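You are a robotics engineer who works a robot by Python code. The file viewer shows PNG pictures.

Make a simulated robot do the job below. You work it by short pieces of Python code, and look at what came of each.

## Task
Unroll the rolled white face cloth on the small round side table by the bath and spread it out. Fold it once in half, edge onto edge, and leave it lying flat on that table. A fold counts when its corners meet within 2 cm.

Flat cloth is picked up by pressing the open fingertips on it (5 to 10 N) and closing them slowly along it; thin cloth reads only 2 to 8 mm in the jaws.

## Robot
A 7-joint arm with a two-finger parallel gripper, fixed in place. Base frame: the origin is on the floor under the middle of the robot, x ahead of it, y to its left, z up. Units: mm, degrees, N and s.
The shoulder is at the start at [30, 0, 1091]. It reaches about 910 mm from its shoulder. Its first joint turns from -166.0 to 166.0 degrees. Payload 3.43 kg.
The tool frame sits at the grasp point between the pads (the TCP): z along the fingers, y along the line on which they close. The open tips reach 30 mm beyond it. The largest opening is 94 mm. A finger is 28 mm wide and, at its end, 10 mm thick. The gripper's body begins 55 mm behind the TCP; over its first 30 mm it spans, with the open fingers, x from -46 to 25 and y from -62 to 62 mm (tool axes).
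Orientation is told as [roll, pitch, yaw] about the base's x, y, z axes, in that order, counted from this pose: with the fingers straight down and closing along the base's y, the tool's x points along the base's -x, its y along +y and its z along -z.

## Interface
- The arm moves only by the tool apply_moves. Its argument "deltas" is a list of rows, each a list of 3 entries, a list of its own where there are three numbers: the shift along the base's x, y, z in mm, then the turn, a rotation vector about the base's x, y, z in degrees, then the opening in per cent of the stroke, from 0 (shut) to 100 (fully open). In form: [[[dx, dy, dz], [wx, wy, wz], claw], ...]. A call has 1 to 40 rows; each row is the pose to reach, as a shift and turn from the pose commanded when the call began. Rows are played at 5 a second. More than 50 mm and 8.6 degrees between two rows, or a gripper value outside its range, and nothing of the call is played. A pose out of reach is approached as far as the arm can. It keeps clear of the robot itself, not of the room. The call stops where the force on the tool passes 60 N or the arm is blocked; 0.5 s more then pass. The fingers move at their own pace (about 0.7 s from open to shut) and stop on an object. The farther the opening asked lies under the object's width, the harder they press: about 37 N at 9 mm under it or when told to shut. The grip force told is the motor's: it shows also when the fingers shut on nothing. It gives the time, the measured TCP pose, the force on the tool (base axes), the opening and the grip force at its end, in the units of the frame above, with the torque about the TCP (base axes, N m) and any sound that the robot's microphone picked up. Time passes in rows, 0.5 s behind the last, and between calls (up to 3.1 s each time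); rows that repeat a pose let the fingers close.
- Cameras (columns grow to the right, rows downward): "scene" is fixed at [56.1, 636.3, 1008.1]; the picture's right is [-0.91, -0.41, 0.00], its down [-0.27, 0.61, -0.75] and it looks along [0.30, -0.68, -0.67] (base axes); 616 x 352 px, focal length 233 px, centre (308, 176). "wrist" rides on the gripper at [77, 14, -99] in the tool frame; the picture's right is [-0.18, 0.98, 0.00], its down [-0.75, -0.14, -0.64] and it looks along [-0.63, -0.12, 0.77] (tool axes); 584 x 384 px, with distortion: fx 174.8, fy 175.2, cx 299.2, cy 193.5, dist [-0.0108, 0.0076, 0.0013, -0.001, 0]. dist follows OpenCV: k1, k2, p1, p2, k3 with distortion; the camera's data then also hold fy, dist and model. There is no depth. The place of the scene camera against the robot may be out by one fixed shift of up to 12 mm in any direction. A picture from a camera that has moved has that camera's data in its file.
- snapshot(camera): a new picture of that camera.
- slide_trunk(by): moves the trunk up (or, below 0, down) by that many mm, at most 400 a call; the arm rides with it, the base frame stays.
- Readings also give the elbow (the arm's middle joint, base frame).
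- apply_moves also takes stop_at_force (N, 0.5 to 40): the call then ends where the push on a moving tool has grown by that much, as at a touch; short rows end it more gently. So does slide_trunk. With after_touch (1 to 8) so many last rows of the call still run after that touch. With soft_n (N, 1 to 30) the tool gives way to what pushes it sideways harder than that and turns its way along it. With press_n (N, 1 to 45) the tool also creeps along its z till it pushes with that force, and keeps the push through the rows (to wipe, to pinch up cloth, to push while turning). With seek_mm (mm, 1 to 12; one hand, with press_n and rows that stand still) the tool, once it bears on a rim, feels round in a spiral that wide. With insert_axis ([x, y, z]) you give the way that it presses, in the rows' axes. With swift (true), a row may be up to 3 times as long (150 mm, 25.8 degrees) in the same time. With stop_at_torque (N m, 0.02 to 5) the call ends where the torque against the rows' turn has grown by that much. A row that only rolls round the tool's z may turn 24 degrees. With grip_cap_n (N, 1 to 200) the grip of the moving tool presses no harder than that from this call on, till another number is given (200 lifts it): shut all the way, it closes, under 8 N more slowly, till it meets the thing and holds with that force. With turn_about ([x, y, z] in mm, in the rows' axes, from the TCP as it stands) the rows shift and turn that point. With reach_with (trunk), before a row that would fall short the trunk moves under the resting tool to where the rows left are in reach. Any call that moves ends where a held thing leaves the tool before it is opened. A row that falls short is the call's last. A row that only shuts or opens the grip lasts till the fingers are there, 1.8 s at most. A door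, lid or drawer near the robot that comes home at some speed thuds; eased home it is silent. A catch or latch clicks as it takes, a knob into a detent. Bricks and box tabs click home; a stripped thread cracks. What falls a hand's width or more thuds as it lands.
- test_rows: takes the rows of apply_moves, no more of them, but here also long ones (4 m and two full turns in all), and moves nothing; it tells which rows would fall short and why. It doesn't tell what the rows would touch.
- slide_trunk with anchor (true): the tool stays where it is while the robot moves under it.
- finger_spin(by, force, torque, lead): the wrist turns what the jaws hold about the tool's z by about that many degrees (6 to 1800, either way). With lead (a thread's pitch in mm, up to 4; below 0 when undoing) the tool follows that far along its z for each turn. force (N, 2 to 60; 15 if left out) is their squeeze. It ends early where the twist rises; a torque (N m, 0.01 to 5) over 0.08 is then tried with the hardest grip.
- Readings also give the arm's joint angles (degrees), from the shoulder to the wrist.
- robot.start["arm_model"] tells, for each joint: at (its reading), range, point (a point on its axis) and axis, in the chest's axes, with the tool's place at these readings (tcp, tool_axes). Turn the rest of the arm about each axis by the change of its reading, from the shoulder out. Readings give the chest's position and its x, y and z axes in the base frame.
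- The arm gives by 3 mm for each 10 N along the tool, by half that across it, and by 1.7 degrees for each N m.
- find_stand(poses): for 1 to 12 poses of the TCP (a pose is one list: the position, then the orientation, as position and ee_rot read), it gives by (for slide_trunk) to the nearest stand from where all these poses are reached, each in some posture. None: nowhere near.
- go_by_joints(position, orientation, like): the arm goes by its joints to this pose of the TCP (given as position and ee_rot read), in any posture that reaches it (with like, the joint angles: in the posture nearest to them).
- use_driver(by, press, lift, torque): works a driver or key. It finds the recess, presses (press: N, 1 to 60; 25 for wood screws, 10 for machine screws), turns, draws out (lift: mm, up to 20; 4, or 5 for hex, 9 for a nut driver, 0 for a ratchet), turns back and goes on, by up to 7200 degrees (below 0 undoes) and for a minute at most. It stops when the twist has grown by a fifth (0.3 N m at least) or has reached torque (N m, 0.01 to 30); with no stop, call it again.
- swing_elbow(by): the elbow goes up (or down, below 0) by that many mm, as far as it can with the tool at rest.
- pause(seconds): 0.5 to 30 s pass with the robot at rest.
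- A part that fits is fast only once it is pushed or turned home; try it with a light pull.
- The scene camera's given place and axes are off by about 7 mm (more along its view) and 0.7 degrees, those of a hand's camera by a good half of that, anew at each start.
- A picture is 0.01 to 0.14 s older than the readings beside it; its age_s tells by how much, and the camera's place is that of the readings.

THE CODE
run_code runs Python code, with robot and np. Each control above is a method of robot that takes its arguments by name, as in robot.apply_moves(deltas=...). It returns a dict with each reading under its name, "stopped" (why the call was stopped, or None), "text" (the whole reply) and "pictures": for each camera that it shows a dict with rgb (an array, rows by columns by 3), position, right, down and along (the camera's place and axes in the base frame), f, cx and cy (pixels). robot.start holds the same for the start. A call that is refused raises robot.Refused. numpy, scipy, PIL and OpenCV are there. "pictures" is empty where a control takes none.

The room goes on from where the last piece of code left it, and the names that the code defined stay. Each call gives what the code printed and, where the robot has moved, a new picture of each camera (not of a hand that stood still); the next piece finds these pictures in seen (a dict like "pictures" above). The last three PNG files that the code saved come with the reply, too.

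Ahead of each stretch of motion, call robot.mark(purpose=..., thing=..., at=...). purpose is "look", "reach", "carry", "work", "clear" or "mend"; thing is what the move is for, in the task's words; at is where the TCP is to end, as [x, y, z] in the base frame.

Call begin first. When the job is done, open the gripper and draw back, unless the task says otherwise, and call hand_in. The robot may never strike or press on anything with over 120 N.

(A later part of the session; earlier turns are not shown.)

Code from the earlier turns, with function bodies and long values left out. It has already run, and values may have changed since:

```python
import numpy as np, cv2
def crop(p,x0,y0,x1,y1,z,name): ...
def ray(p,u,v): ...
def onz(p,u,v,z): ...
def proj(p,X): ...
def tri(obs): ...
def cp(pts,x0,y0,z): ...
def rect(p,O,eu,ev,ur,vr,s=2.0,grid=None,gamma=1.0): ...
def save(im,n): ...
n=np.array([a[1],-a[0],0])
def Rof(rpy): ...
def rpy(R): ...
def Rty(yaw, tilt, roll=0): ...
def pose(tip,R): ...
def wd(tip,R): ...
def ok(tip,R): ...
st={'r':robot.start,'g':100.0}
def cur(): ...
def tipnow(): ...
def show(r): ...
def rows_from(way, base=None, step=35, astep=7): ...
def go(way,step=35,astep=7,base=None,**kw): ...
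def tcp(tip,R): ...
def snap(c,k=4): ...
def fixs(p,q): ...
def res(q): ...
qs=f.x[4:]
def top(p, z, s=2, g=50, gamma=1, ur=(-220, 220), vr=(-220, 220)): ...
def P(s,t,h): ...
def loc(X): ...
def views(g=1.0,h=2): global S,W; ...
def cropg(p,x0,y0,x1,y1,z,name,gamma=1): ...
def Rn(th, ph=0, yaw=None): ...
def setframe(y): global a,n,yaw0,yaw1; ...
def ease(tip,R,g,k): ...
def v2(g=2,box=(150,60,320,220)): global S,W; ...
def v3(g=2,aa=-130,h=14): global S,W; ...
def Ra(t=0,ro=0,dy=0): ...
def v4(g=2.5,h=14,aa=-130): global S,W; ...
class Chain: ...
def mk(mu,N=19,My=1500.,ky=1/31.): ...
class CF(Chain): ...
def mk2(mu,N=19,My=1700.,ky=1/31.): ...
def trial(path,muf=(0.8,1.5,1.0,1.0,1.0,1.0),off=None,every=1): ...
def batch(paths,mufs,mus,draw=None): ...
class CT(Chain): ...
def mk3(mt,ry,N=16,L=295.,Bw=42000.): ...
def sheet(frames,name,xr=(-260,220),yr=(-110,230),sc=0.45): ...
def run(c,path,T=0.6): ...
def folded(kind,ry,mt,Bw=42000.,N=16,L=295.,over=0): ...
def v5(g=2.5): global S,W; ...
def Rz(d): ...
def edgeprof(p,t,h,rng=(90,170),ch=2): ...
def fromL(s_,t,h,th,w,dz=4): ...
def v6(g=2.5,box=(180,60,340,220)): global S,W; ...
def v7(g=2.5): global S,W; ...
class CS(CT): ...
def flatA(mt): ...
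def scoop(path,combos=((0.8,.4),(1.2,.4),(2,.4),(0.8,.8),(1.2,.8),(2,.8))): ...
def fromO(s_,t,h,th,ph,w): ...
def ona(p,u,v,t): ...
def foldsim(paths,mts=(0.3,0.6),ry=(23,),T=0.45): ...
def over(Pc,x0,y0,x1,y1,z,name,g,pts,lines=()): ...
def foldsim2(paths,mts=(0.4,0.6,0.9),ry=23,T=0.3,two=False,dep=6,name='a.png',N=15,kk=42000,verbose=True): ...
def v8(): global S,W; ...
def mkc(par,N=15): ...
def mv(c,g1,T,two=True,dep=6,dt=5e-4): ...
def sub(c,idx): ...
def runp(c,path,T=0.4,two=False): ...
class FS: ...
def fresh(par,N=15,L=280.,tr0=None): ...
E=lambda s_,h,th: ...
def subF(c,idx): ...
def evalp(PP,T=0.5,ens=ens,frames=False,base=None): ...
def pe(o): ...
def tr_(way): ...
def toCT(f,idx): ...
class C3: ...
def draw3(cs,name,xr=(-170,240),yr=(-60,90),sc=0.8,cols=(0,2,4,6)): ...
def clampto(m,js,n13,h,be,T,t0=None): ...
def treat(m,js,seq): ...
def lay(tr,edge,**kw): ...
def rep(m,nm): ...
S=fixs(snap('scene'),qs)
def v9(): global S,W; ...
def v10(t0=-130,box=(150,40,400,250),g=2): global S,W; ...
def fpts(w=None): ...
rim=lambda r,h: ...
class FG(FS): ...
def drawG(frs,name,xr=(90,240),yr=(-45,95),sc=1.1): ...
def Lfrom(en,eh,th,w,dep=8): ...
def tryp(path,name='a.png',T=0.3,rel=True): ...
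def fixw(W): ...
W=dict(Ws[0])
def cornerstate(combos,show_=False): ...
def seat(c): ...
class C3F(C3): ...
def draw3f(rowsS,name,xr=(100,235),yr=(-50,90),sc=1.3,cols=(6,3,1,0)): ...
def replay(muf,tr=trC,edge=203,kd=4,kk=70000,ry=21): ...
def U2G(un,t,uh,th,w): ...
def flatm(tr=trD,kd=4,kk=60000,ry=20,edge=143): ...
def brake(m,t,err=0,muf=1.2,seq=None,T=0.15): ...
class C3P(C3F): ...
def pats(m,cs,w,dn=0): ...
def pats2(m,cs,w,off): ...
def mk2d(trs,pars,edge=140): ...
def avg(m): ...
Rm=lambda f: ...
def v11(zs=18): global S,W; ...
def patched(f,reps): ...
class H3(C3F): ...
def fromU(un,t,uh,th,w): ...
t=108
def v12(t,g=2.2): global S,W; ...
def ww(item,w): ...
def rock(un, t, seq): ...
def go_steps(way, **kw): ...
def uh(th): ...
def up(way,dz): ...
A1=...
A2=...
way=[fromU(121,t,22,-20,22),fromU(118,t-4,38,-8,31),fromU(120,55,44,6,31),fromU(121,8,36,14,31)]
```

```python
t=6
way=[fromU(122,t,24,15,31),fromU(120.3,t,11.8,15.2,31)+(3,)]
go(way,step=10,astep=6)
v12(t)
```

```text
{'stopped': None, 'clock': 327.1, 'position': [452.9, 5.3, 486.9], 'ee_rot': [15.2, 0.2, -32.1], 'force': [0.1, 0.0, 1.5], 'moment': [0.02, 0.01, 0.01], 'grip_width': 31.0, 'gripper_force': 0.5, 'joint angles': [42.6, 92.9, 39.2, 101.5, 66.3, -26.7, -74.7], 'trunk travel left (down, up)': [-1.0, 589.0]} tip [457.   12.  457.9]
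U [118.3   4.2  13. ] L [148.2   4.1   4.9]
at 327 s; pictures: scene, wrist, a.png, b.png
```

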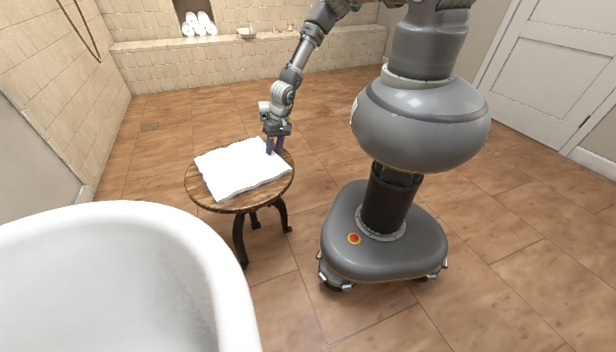

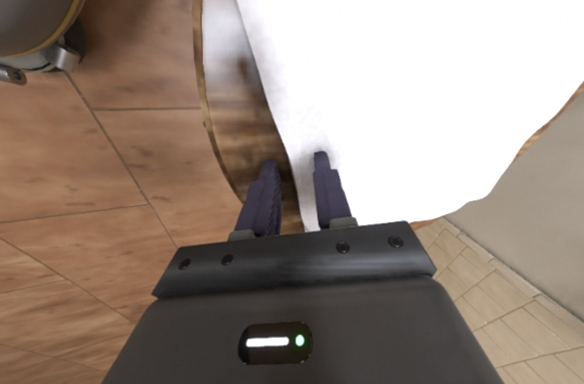

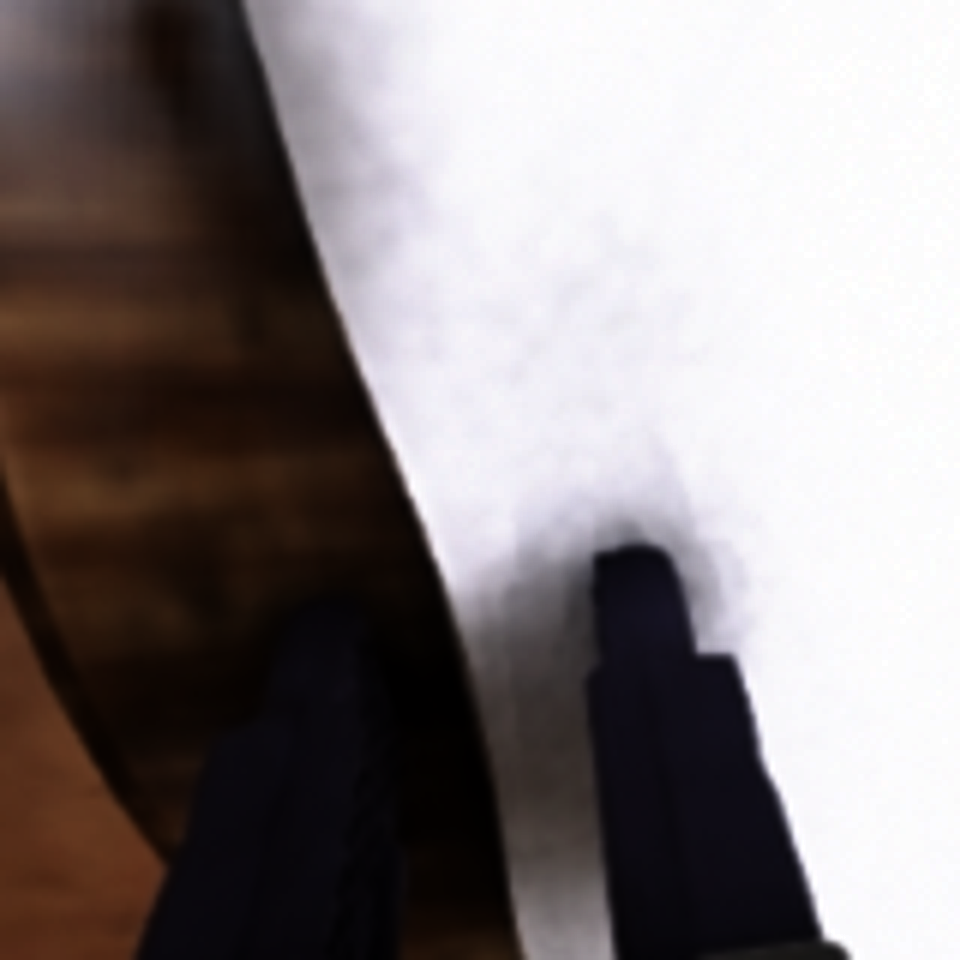

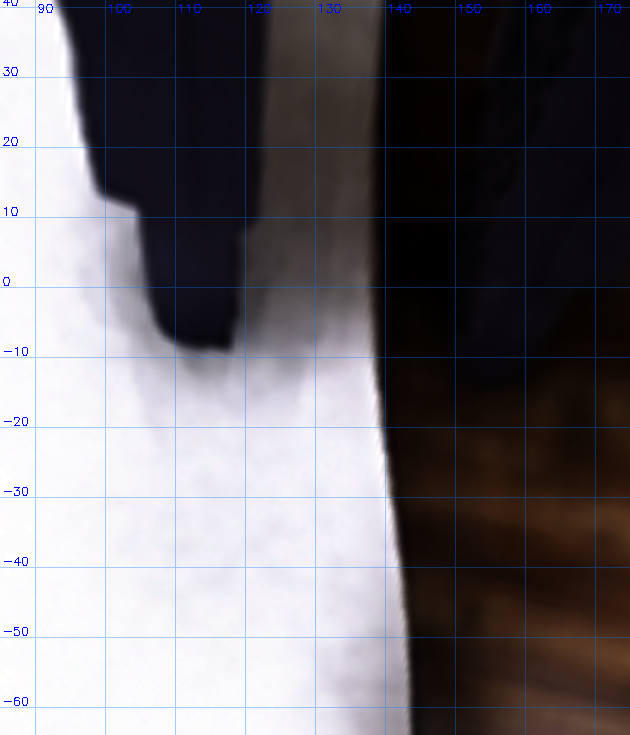

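```python
t=4.2
pre=[fromU(118,t,17.5,15,31),fromU(115.8,t,17.5,15,31),fromU(115.8,t,12.2,15.3,31),fromU(115.8,t,12.2,15.3,31)]
A1=[(15.3,26,25.6)]*4+[(12,26,25.6),(9.5,26,22.3),(9,26,22.3),(9,24,22.3),(9,22.3,22.3),(5,22.3,22.3),(1,22.3,22.3),(-2,22.3,22.3)]
A2=[(-4,22.3,19),(-5,22.3,19),(-5,21,19),(-5,19,19),(-9,19,19),(-12,19,15.7),(-13,19,15.7),(-13,17.5,15.7),(-13,15.7,15.7),(-17,15.7,15.7),(-20,15.7,12.4),(-21,15.7,12.4),(-21,14,12.4),(-21,12.4,12.4),(-24,12.4,12.4)]
go_steps(pre+up(rock(118.2,t,A1+A2),-0.7))
v12(t)
```

```text
{'stopped': None, 'clock': 334.2, 'position': [469.4, 28.9, 496.0], 'ee_rot': [-23.6, -0.3, -32.3], 'force': [0.1, -1.0, 5.2], 'moment': [-0.02, 0.02, 0.05], 'grip_width': 11.7, 'gripper_force': 0.1, 'joint angles': [16.1, 93.0, 38.8, 81.6, 98.2, -62.5, -85.2], 'trunk travel left (down, up)': [-1.0, 589.0]} tip [463.1  18.7 468.5]
U [119.    5.8  17.2] L [129.7   5.7  21.9]
at 334 s; pictures: scene, wrist, a.png, b.png
```

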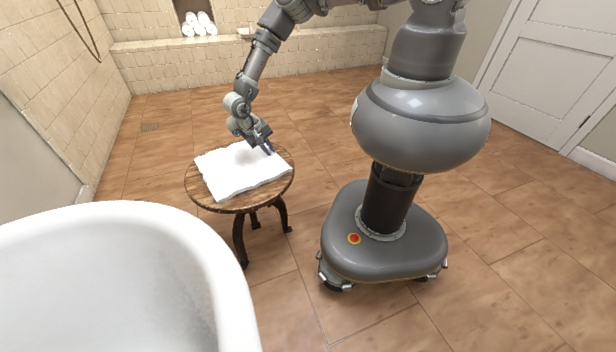

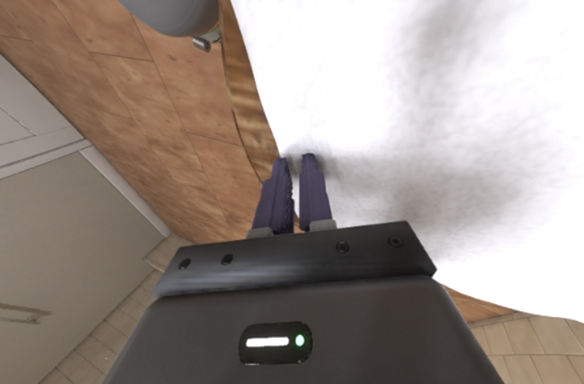

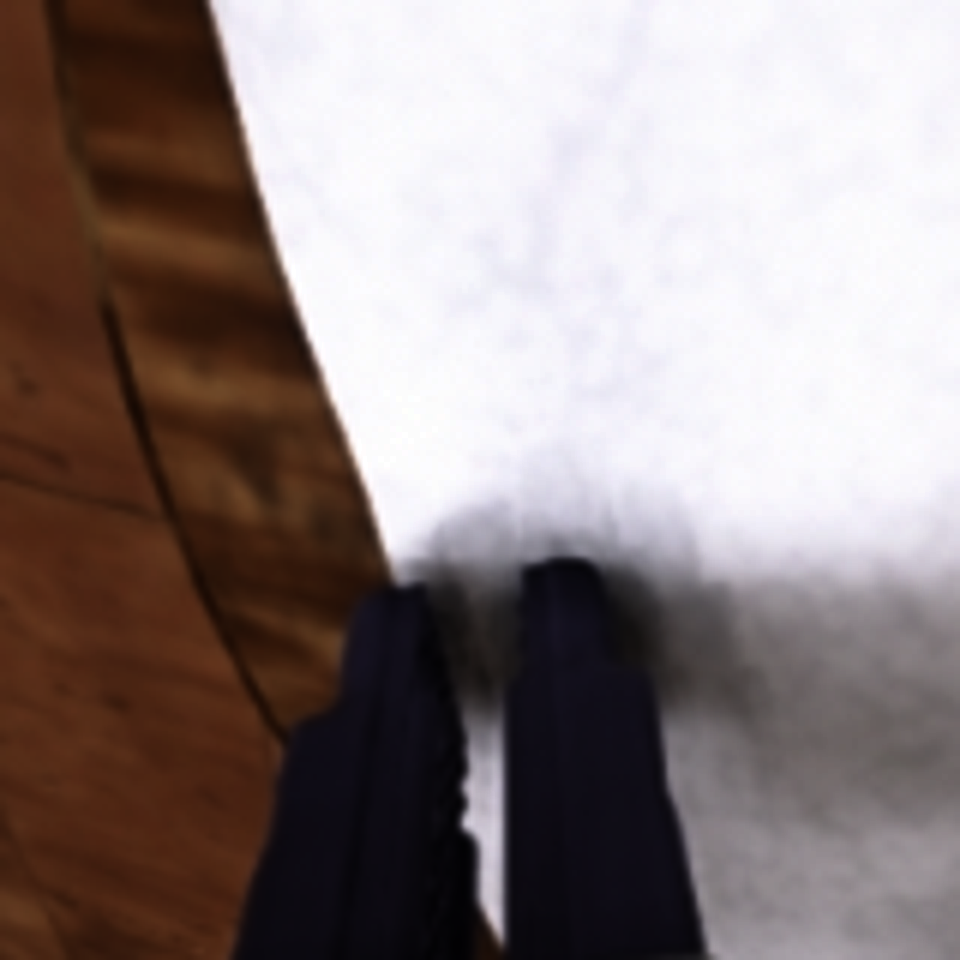

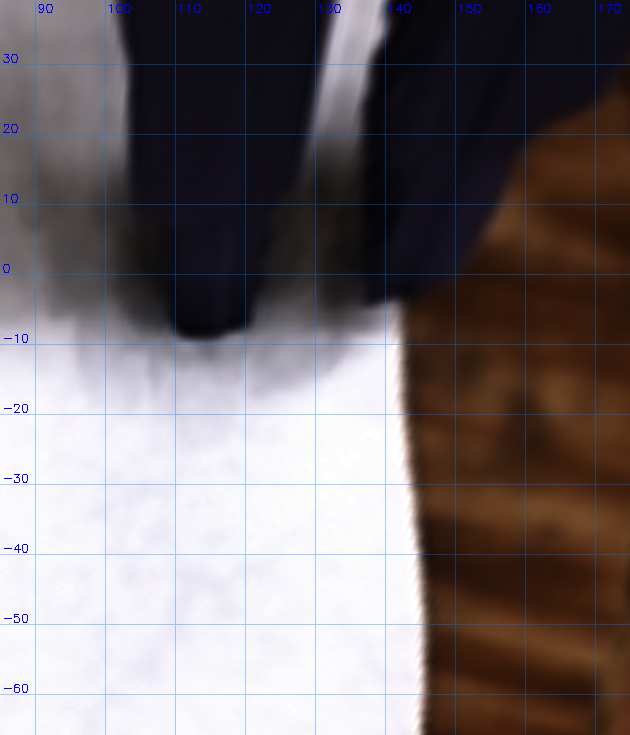

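```python
t=-99
way=[fromU(119,4,27,-18,20),fromU(119,-25,42,-4,31),fromU(121,-75,42,10,31),fromU(121,t,33,15,31)]
robot.mark(purpose='work',thing='face cloth: bend the curled edge back',at=tcp(*fromU(120,t,12,15,31)[:2]))
go(way,step=18,astep=7)
v12(t)
save(top(W,449+15,5,10,3,ur=(60,190),vr=(-150,20)),'b.png')
save(rect(S,P(0,-125,0),n,[0,0,1],(-160,200),(-20,70),3.4,20,2),'c.png')
```

```text
{'stopped': None, 'clock': 336.5, 'position': [364.0, 59.3, 506.4], 'ee_rot': [14.8, -0.2, -31.5], 'force': [-0.2, 0.4, -0.4], 'moment': [-0.05, -0.04, 0.01], 'grip_width': 31.4, 'gripper_force': 0.1, 'joint angles': [43.4, 95.3, 39.1, 118.3, 42.1, -38.7, -49.1], 'trunk travel left (down, up)': [-1.0, 589.0]} tip [368.1  65.8 477.4]
U [119.6 -99.9  32.4] L [150.  -99.6  24.4]
at 336 s; pictures: scene, wrist, a.png, b.png, c.png
```

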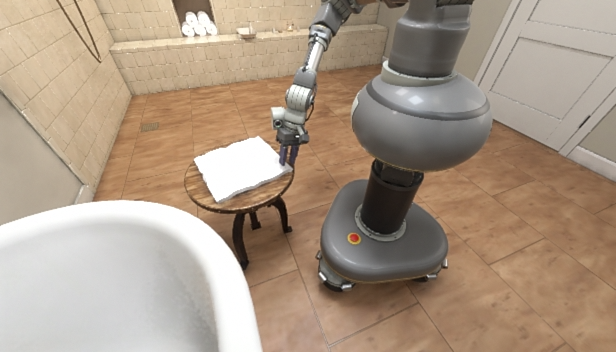

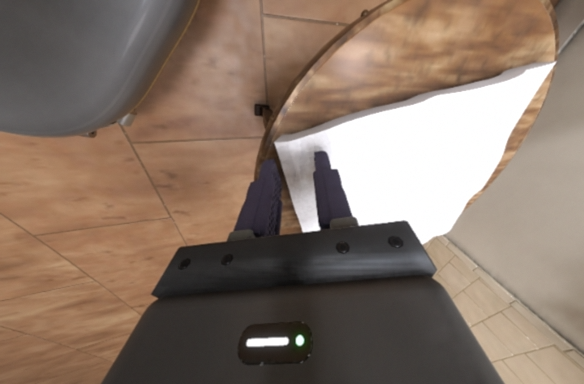

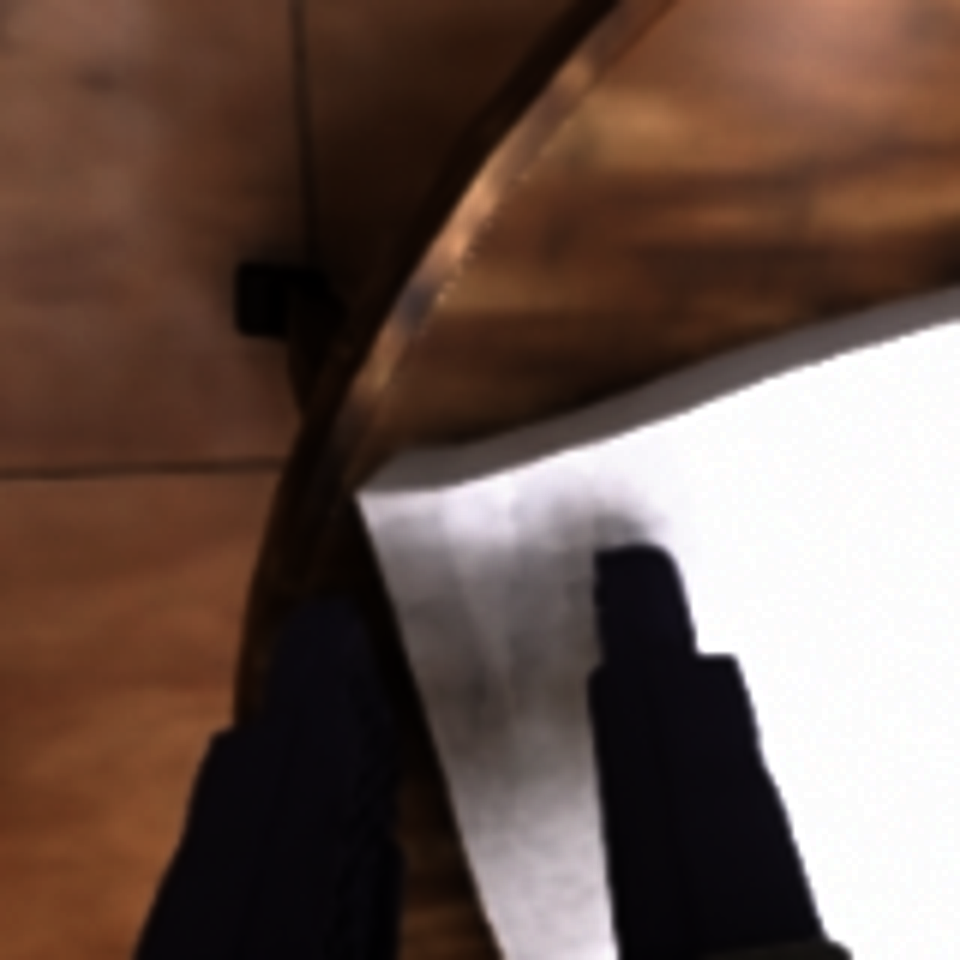

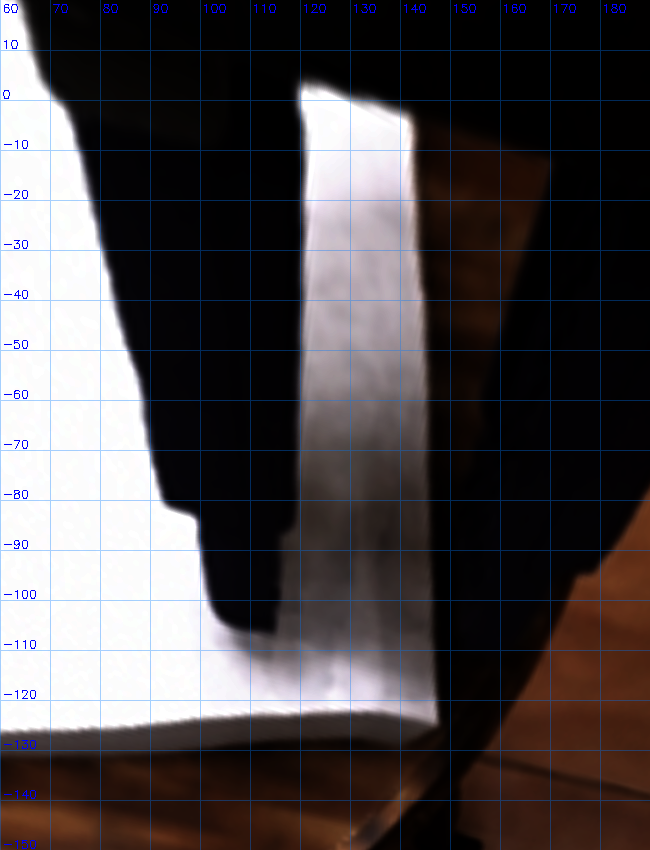

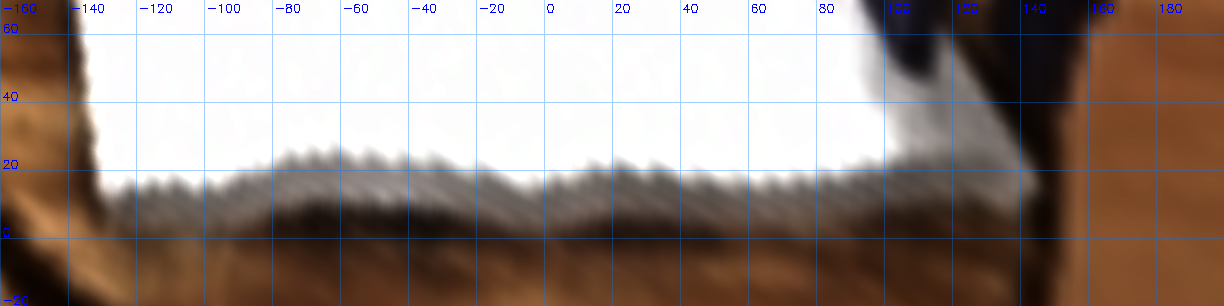

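```python
t=-100
way=[fromU(124.3,t,24,15,31),fromU(124.3,t,11.2,15.4,31)+(3,)]
go(way,step=10,astep=6)
v12(t)
```

```text
{'stopped': None, 'clock': 337.5, 'position': [360.8, 54.7, 487.4], 'ee_rot': [15.5, 0.1, -31.9], 'force': [-0.7, 1.9, 9.1], 'moment': [-0.08, 0.05, 0.02], 'grip_width': 31.3, 'gripper_force': 0.0, 'joint angles': [44.4, 97.8, 37.5, 115.9, 39.3, -37.0, -48.8], 'trunk travel left (down, up)': [-8.0, 582.0]} tip [365.   61.5 458.5]
U [ 124.9 -100.2   13.7] L [ 155.1 -100.1    5.3]
at 338 s; pictures: scene, wrist, a.png, b.png
```

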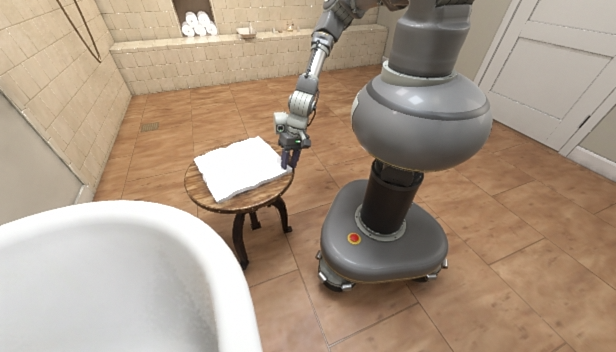

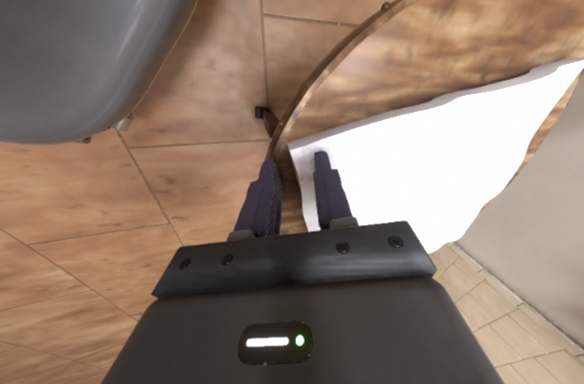

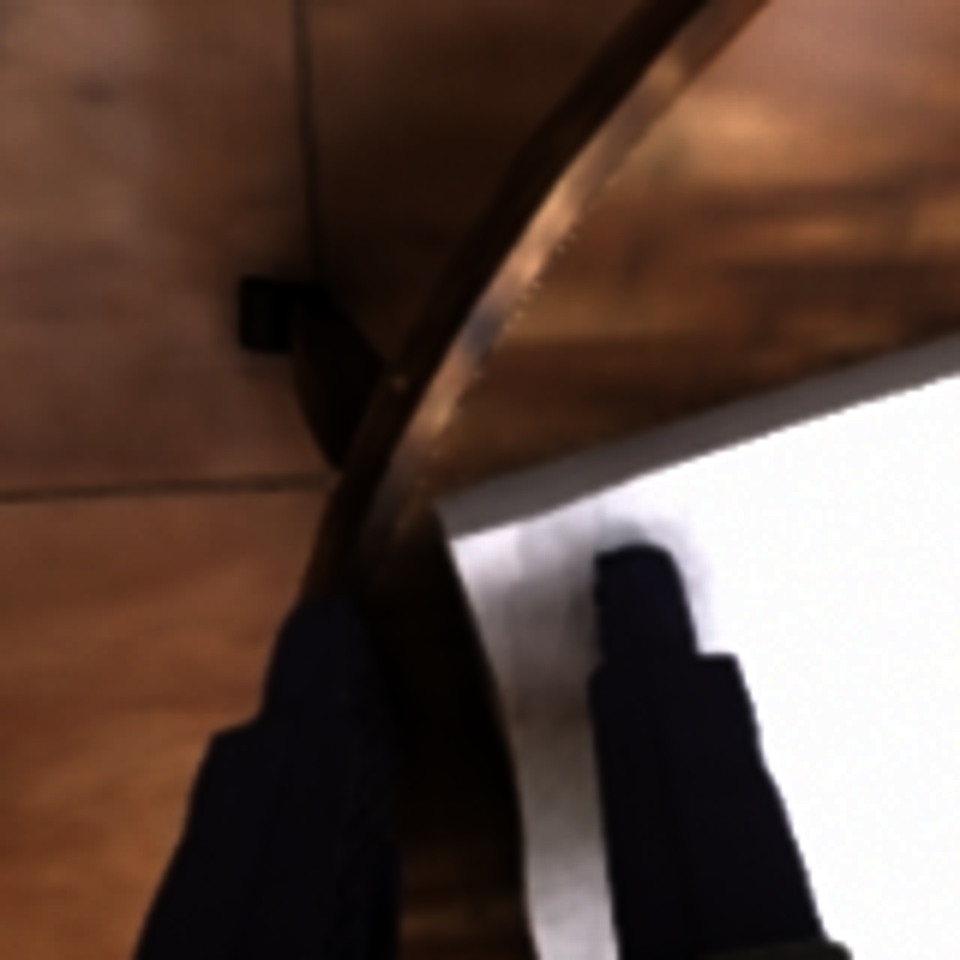

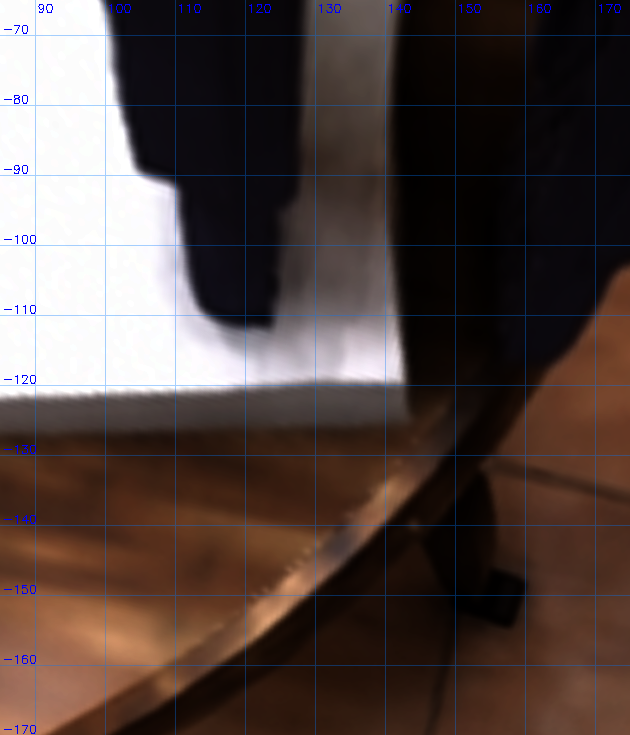

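```python
way=[fromU(124.5,t,27,15.4,31),fromU(119.5,t,29,15.4,31),fromU(119,t,22,15.4,31),fromU(119,t,14.2,15.4,31)+(3,)]
go(way,step=10,astep=6)
v12(t)
```

```text
{'stopped': None, 'clock': 339.2, 'position': [365.1, 59.7, 486.4], 'ee_rot': [15.4, 0.0, -31.9], 'force': [-0.5, 0.3, 8.3], 'moment': [-0.07, 0.03, -0.03], 'grip_width': 31.4, 'gripper_force': 0.2, 'joint angles': [43.7, 98.0, 38.1, 115.4, 39.9, -37.4, -48.9], 'trunk travel left (down, up)': [-8.0, 582.0]} tip [369.3  66.5 457.5]
U [118.4 -99.1  12.6] L [148.7 -99.1   4.3]
at 339 s; pictures: scene, wrist, a.png, b.png
```

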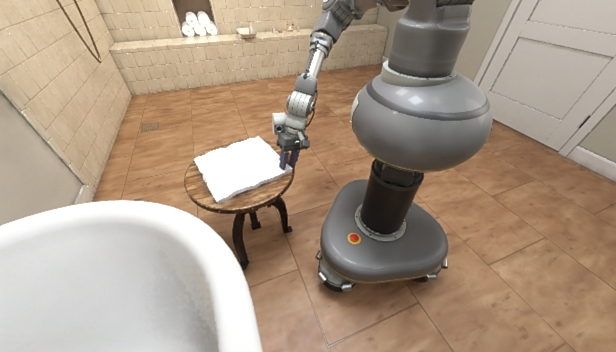

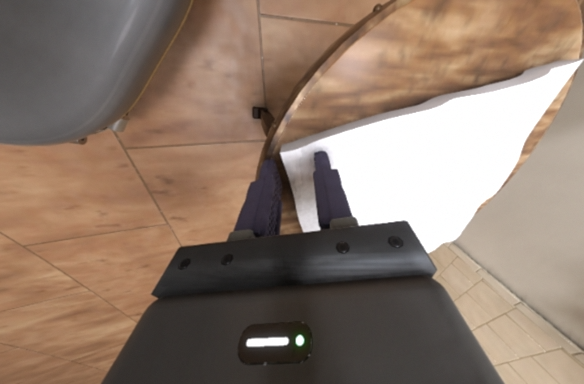

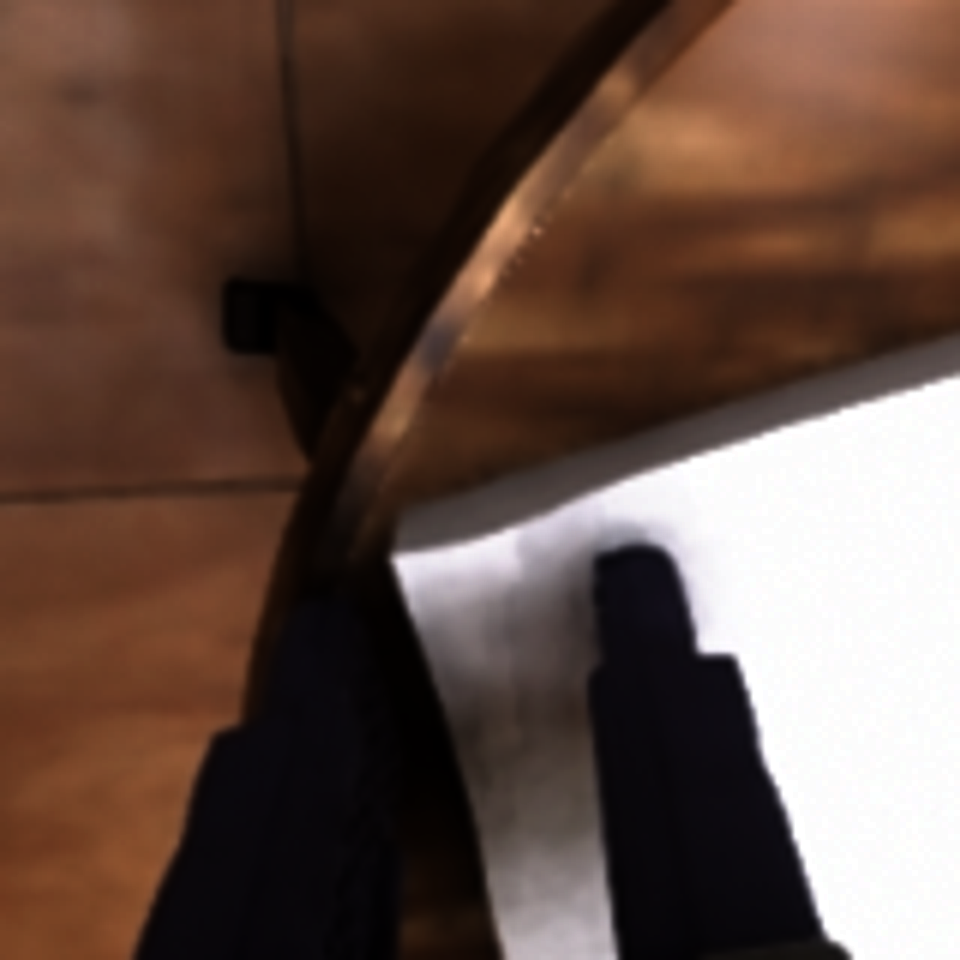

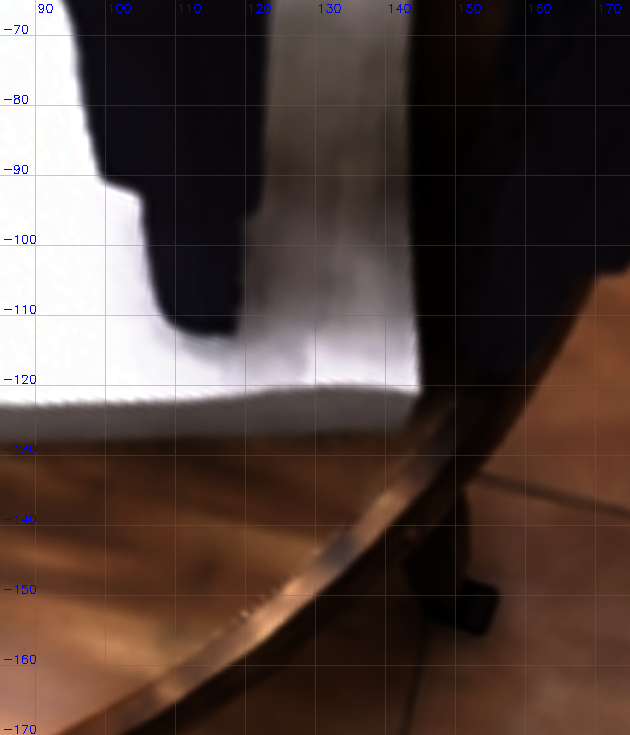

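```python
t=-99.1
A1=[(15.4,27.3,27.2)]*2+[(16,27.3,27.2)]*2+[(12.5,27.3,27.2),(9.5,27.3,23.7),(9,27.3,23.7),(9,25.5,23.7),(9,23.7,23.7),(5,23.7,23.7),(1,23.7,23.7),(-1,23.7,23.7)]
go_steps(up(rock(120.3,t,A1),0.9))
v12(t)
```

```text
{'stopped': None, 'clock': 342.3, 'position': [368.7, 67.8, 492.3], 'ee_rot': [-1.0, 0.0, -32.5], 'force': [-0.7, -0.2, 4.5], 'moment': [0.04, -0.02, -0.01], 'grip_width': 23.9, 'gripper_force': 0.0, 'joint angles': [29.0, 93.0, 38.4, 110.9, 62.8, -45.2, -52.8], 'trunk travel left (down, up)': [-8.0, 582.0]} tip [368.4  67.4 462.3]
U [ 121.3 -100.2   13.1] L [ 145.2 -100.4   13.5]
at 342 s; pictures: scene, wrist, a.png, b.png
```

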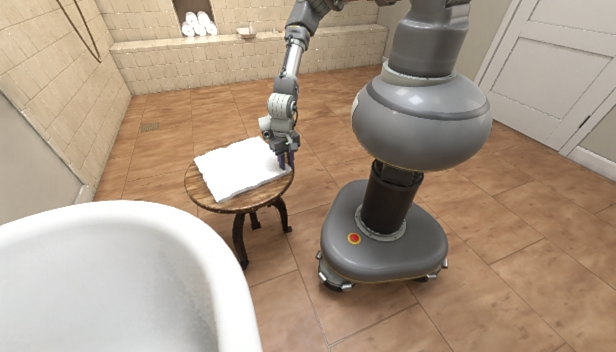

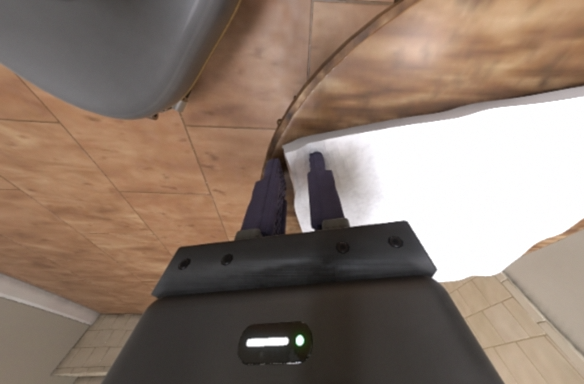

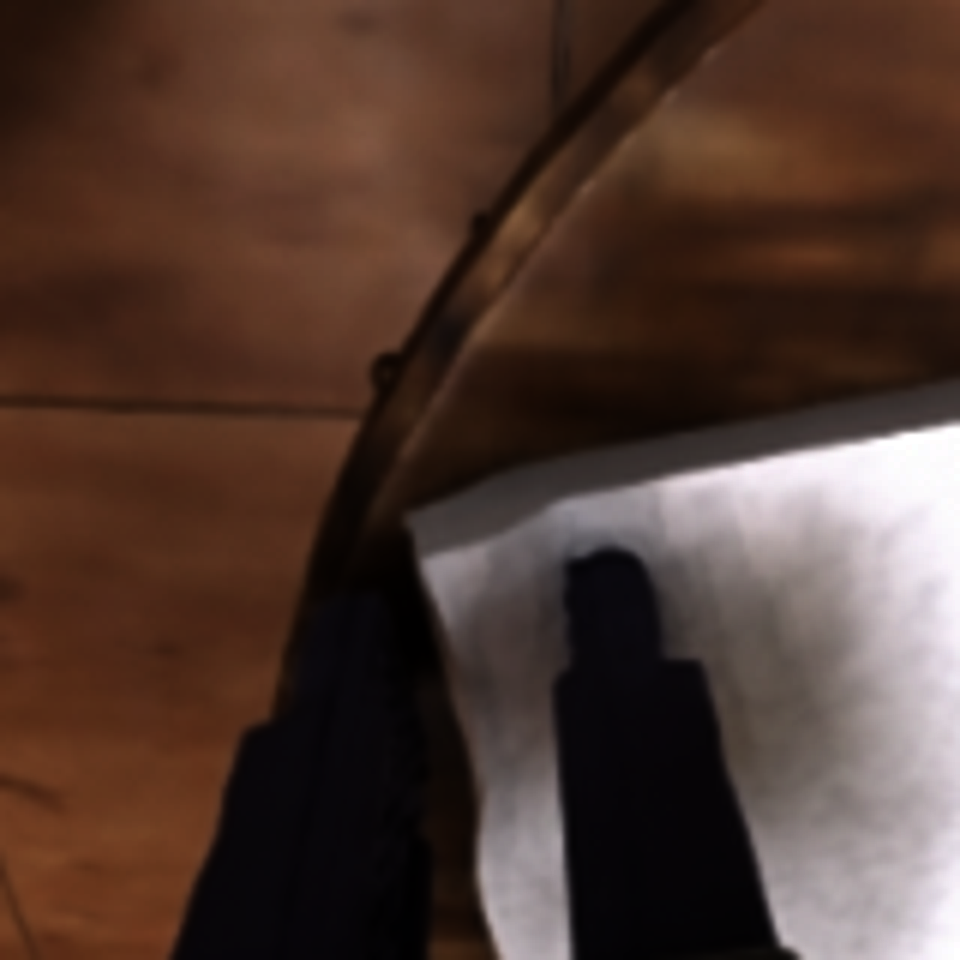

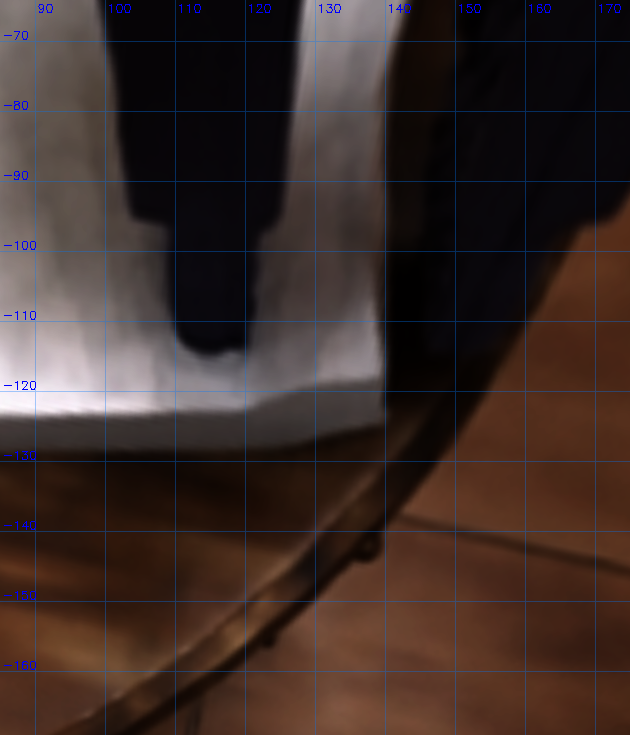

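```python
t=-100.2
A2=[(-3,23.7,20.3),(-4.5,23.7,20.3),(-5,22,20.3),(-5,20.3,20.3),(-9.5,20.3,20.3),(-12.5,20.3,16.9),(-13.5,20.3,16.9),(-14,18.5,16.9),(-14,16.9,16.9),(-18.5,16.9,16.9),(-21.5,16.9,13.2),(-22.5,16.9,13.2),(-23,15,13.2),(-23,13.2,13.2),(-27,13.2,13.2)]
go_steps(up(rock(121.3,t,A2),0.2))
v12(t)
```

```text
{'stopped': None, 'clock': 345.8, 'position': [378.4, 85.0, 496.6], 'ee_rot': [-27.2, 0.0, -32.0], 'force': [1.0, -0.8, 4.4], 'moment': [-0.03, -0.01, -0.02], 'grip_width': 12.8, 'gripper_force': 0.0, 'joint angles': [12.1, 95.5, 40.6, 92.9, 93.1, -66.0, -68.4], 'trunk travel left (down, up)': [-8.0, 582.0]} tip [371.1  73.4 469.9]
U [ 121.  -101.2   18. ] L [ 132.4 -101.2   23.8]
at 346 s; pictures: scene, wrist, a.png, b.png
```

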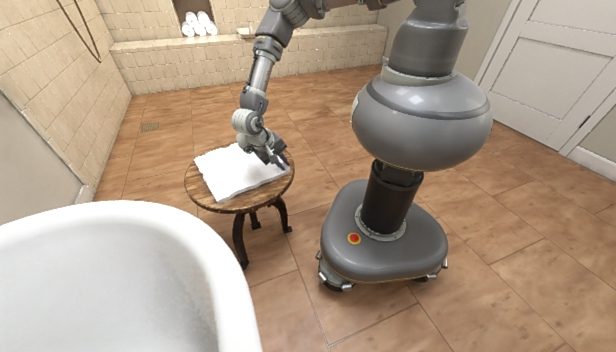

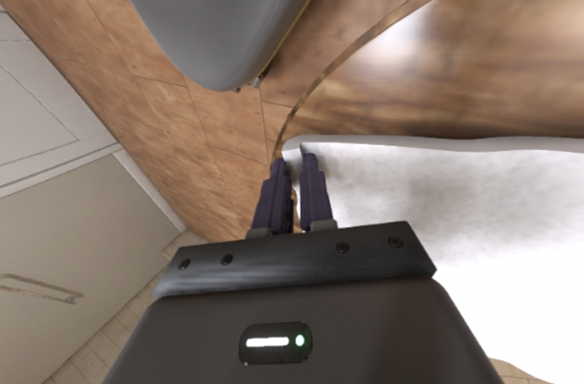

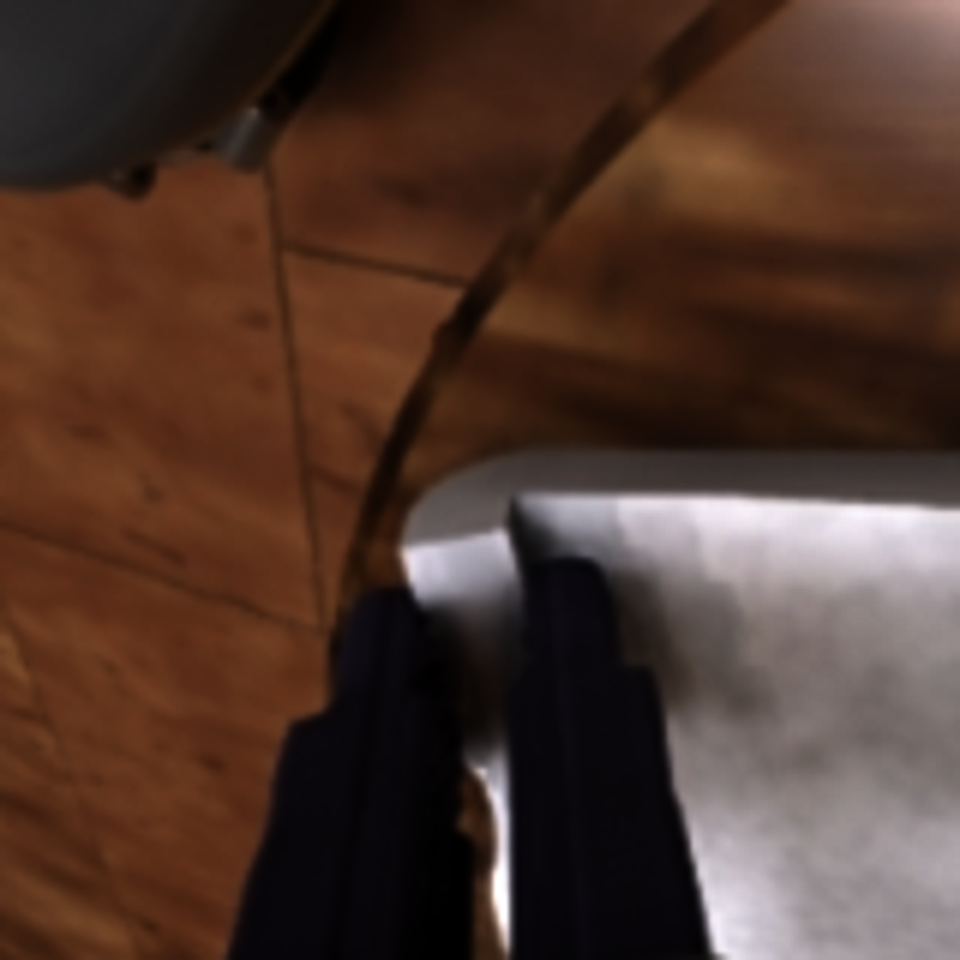

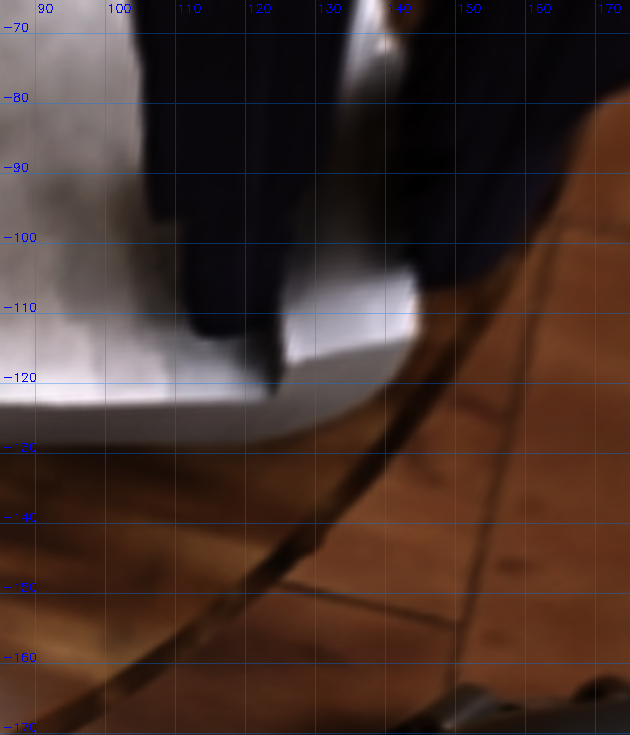

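```python
way=[fromU(120,t,23,-22,22),fromU(117,t+5,39,-9,31),fromU(117,-45,44,6,31),fromU(117,4,36,15,31)]
robot.mark(purpose='work',thing='face cloth: bend the curled edge back',at=tcp(*fromU(117,4,12,15,31)[:2]))
go(way,step=18,astep=7)
v12(4)
save(top(W,449+15,4,10,3,ur=(60,190),vr=(-90,130)),'b.png')
cropg(S,190,125,305,210,9,'a.png',3)
save(rect(S,P(0,-125,0),n,[0,0,1],(-160,200),(-20,70),3.4,20,2),'c.png')
```

```text
{'stopped': None, 'clock': 348.2, 'position': [454.9, 5.3, 508.0], 'ee_rot': [15.0, -0.1, -31.7], 'force': [-0.4, -0.3, 0.3], 'moment': [0.03, -0.01, 0.05], 'grip_width': 31.2, 'gripper_force': 0.0, 'joint angles': [40.8, 89.3, 37.8, 103.4, 67.4, -24.9, -72.7], 'trunk travel left (down, up)': [-8.0, 582.0]} tip [459.   11.9 479. ]
U [117.2   5.8  34.1] L [147.4   6.   26. ]
at 348 s; pictures: scene, wrist, b.png, a.png, c.png
```

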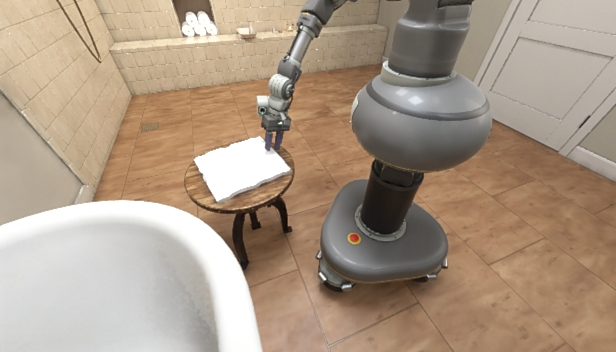

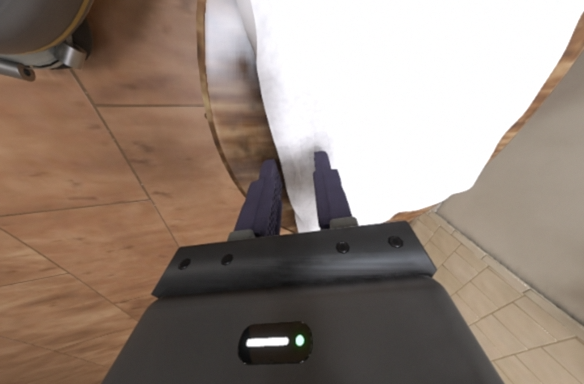

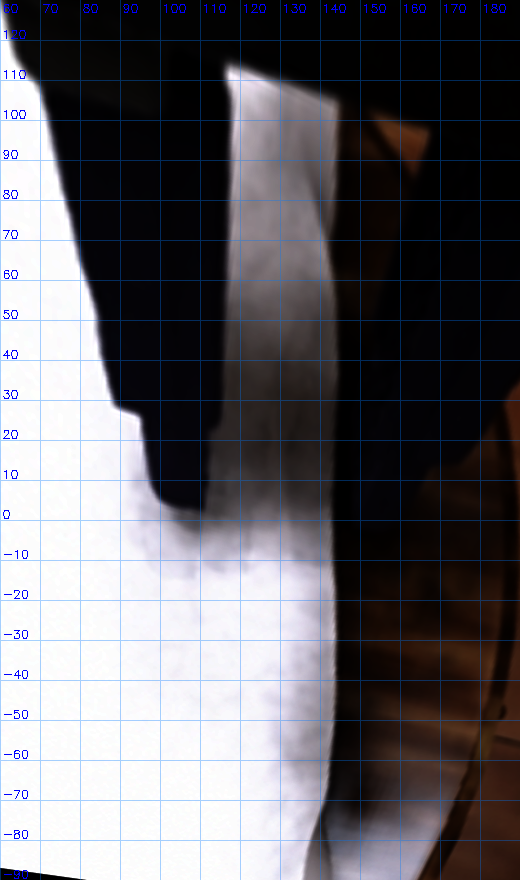

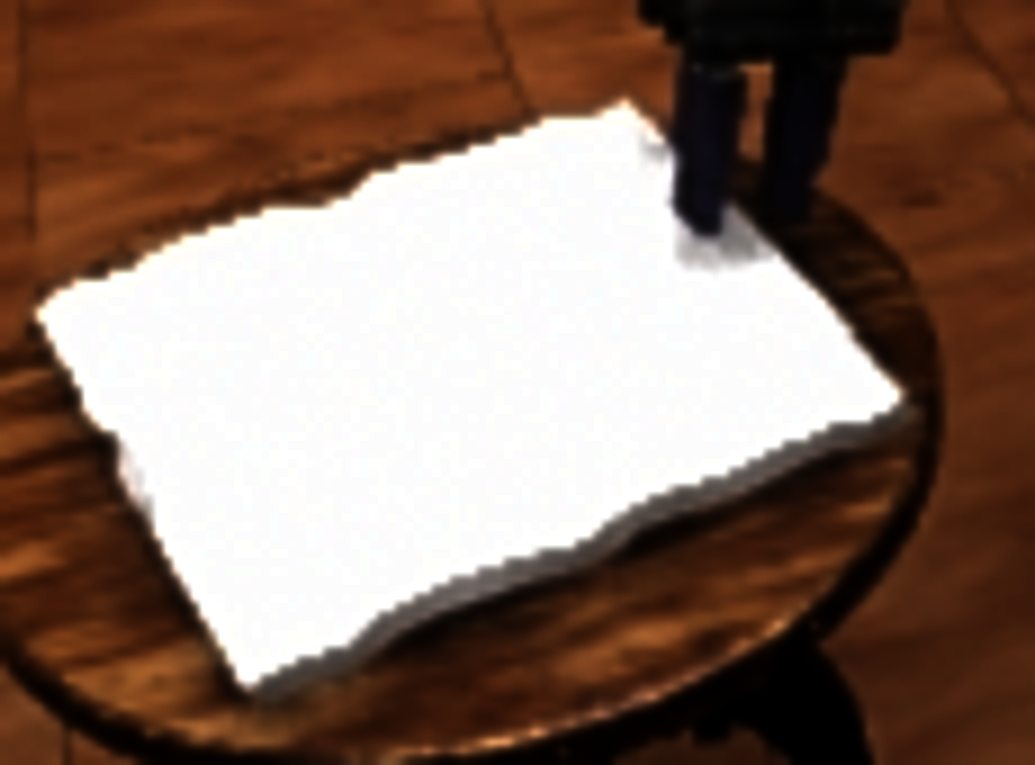

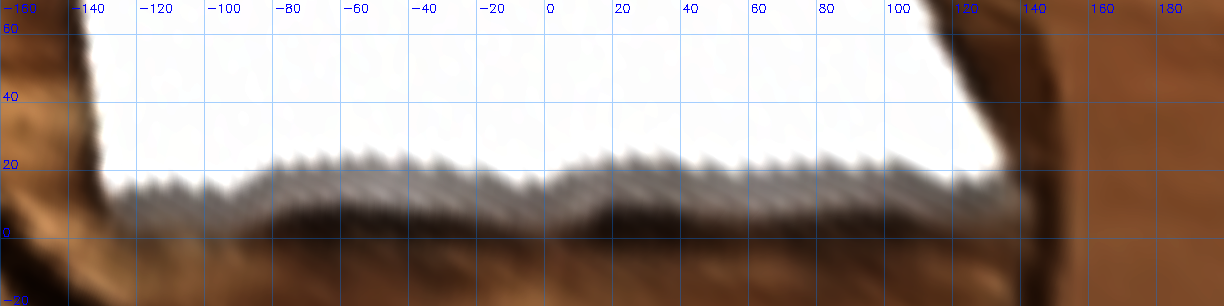

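```python
way=[(P(90,4,58),Rn(10,0),40),(P(-50,2,62),Rn(-2,0),52),fromO(-150,2,34,-7,0,52)]
test=way+[fromO(-146,2,8,-7,0,52),fromO(-136,2,12,-7,0,48),fromO(-124,2,20,-4,0,12)]
print([round(wd(w_[0],w_[1])) for w_ in test],robot.test_rows(deltas=rows_from(test,None,45,8))['text'])
robot.mark(purpose='reach',thing='edge of the face cloth',at=tcp(*test[-1][:2]))
go(way,step=30,astep=7)
def v13(g=2.5):
    global W,S
    W=fixw(snap('wrist'));W['cx']+=1.5;S=fixs(snap('scene'),qs)
    p,R=cur();w=st['r']['grip_width'];print('cam',loc(W['position']),'O',loc(tipnow()+R[:,1]*w/2),'I',loc(tipnow()-R[:,1]*w/2))
    cropg(W,215,60,395,240,5,'a.png',g)
    save(top(W,449+13.5,3.2,10,g,ur=(-190,-60),vr=(-140,150)),'b.png')
    cropg(S,185,130,265,205,11,'c.png',2.5)
v13()
```

```text
[497, 607, 687, 695, 687, 679] every row is in reach
{'stopped': None, 'clock': 350.9, 'position': [594.1, 234.6, 515.4], 'ee_rot': [-7.1, 0.1, -32.3], 'force': [-0.1, -0.1, -0.7], 'moment': [-0.03, -0.01, 0.02], 'grip_width': 52.1, 'gripper_force': 0.0, 'joint angles': [-8.8, 104.7, 55.2, 35.2, 109.1, -65.1, -104.2], 'trunk travel left (down, up)': [-8.0, 582.0]} tip [592.1 231.5 485.6]
cam [-156.   -76.2  165.3] O [-150.3    2.5   33.4] I [-98.6   2.2  39.8]
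at 351 s; pictures: scene, wrist, a.png, b.png, c.png
```

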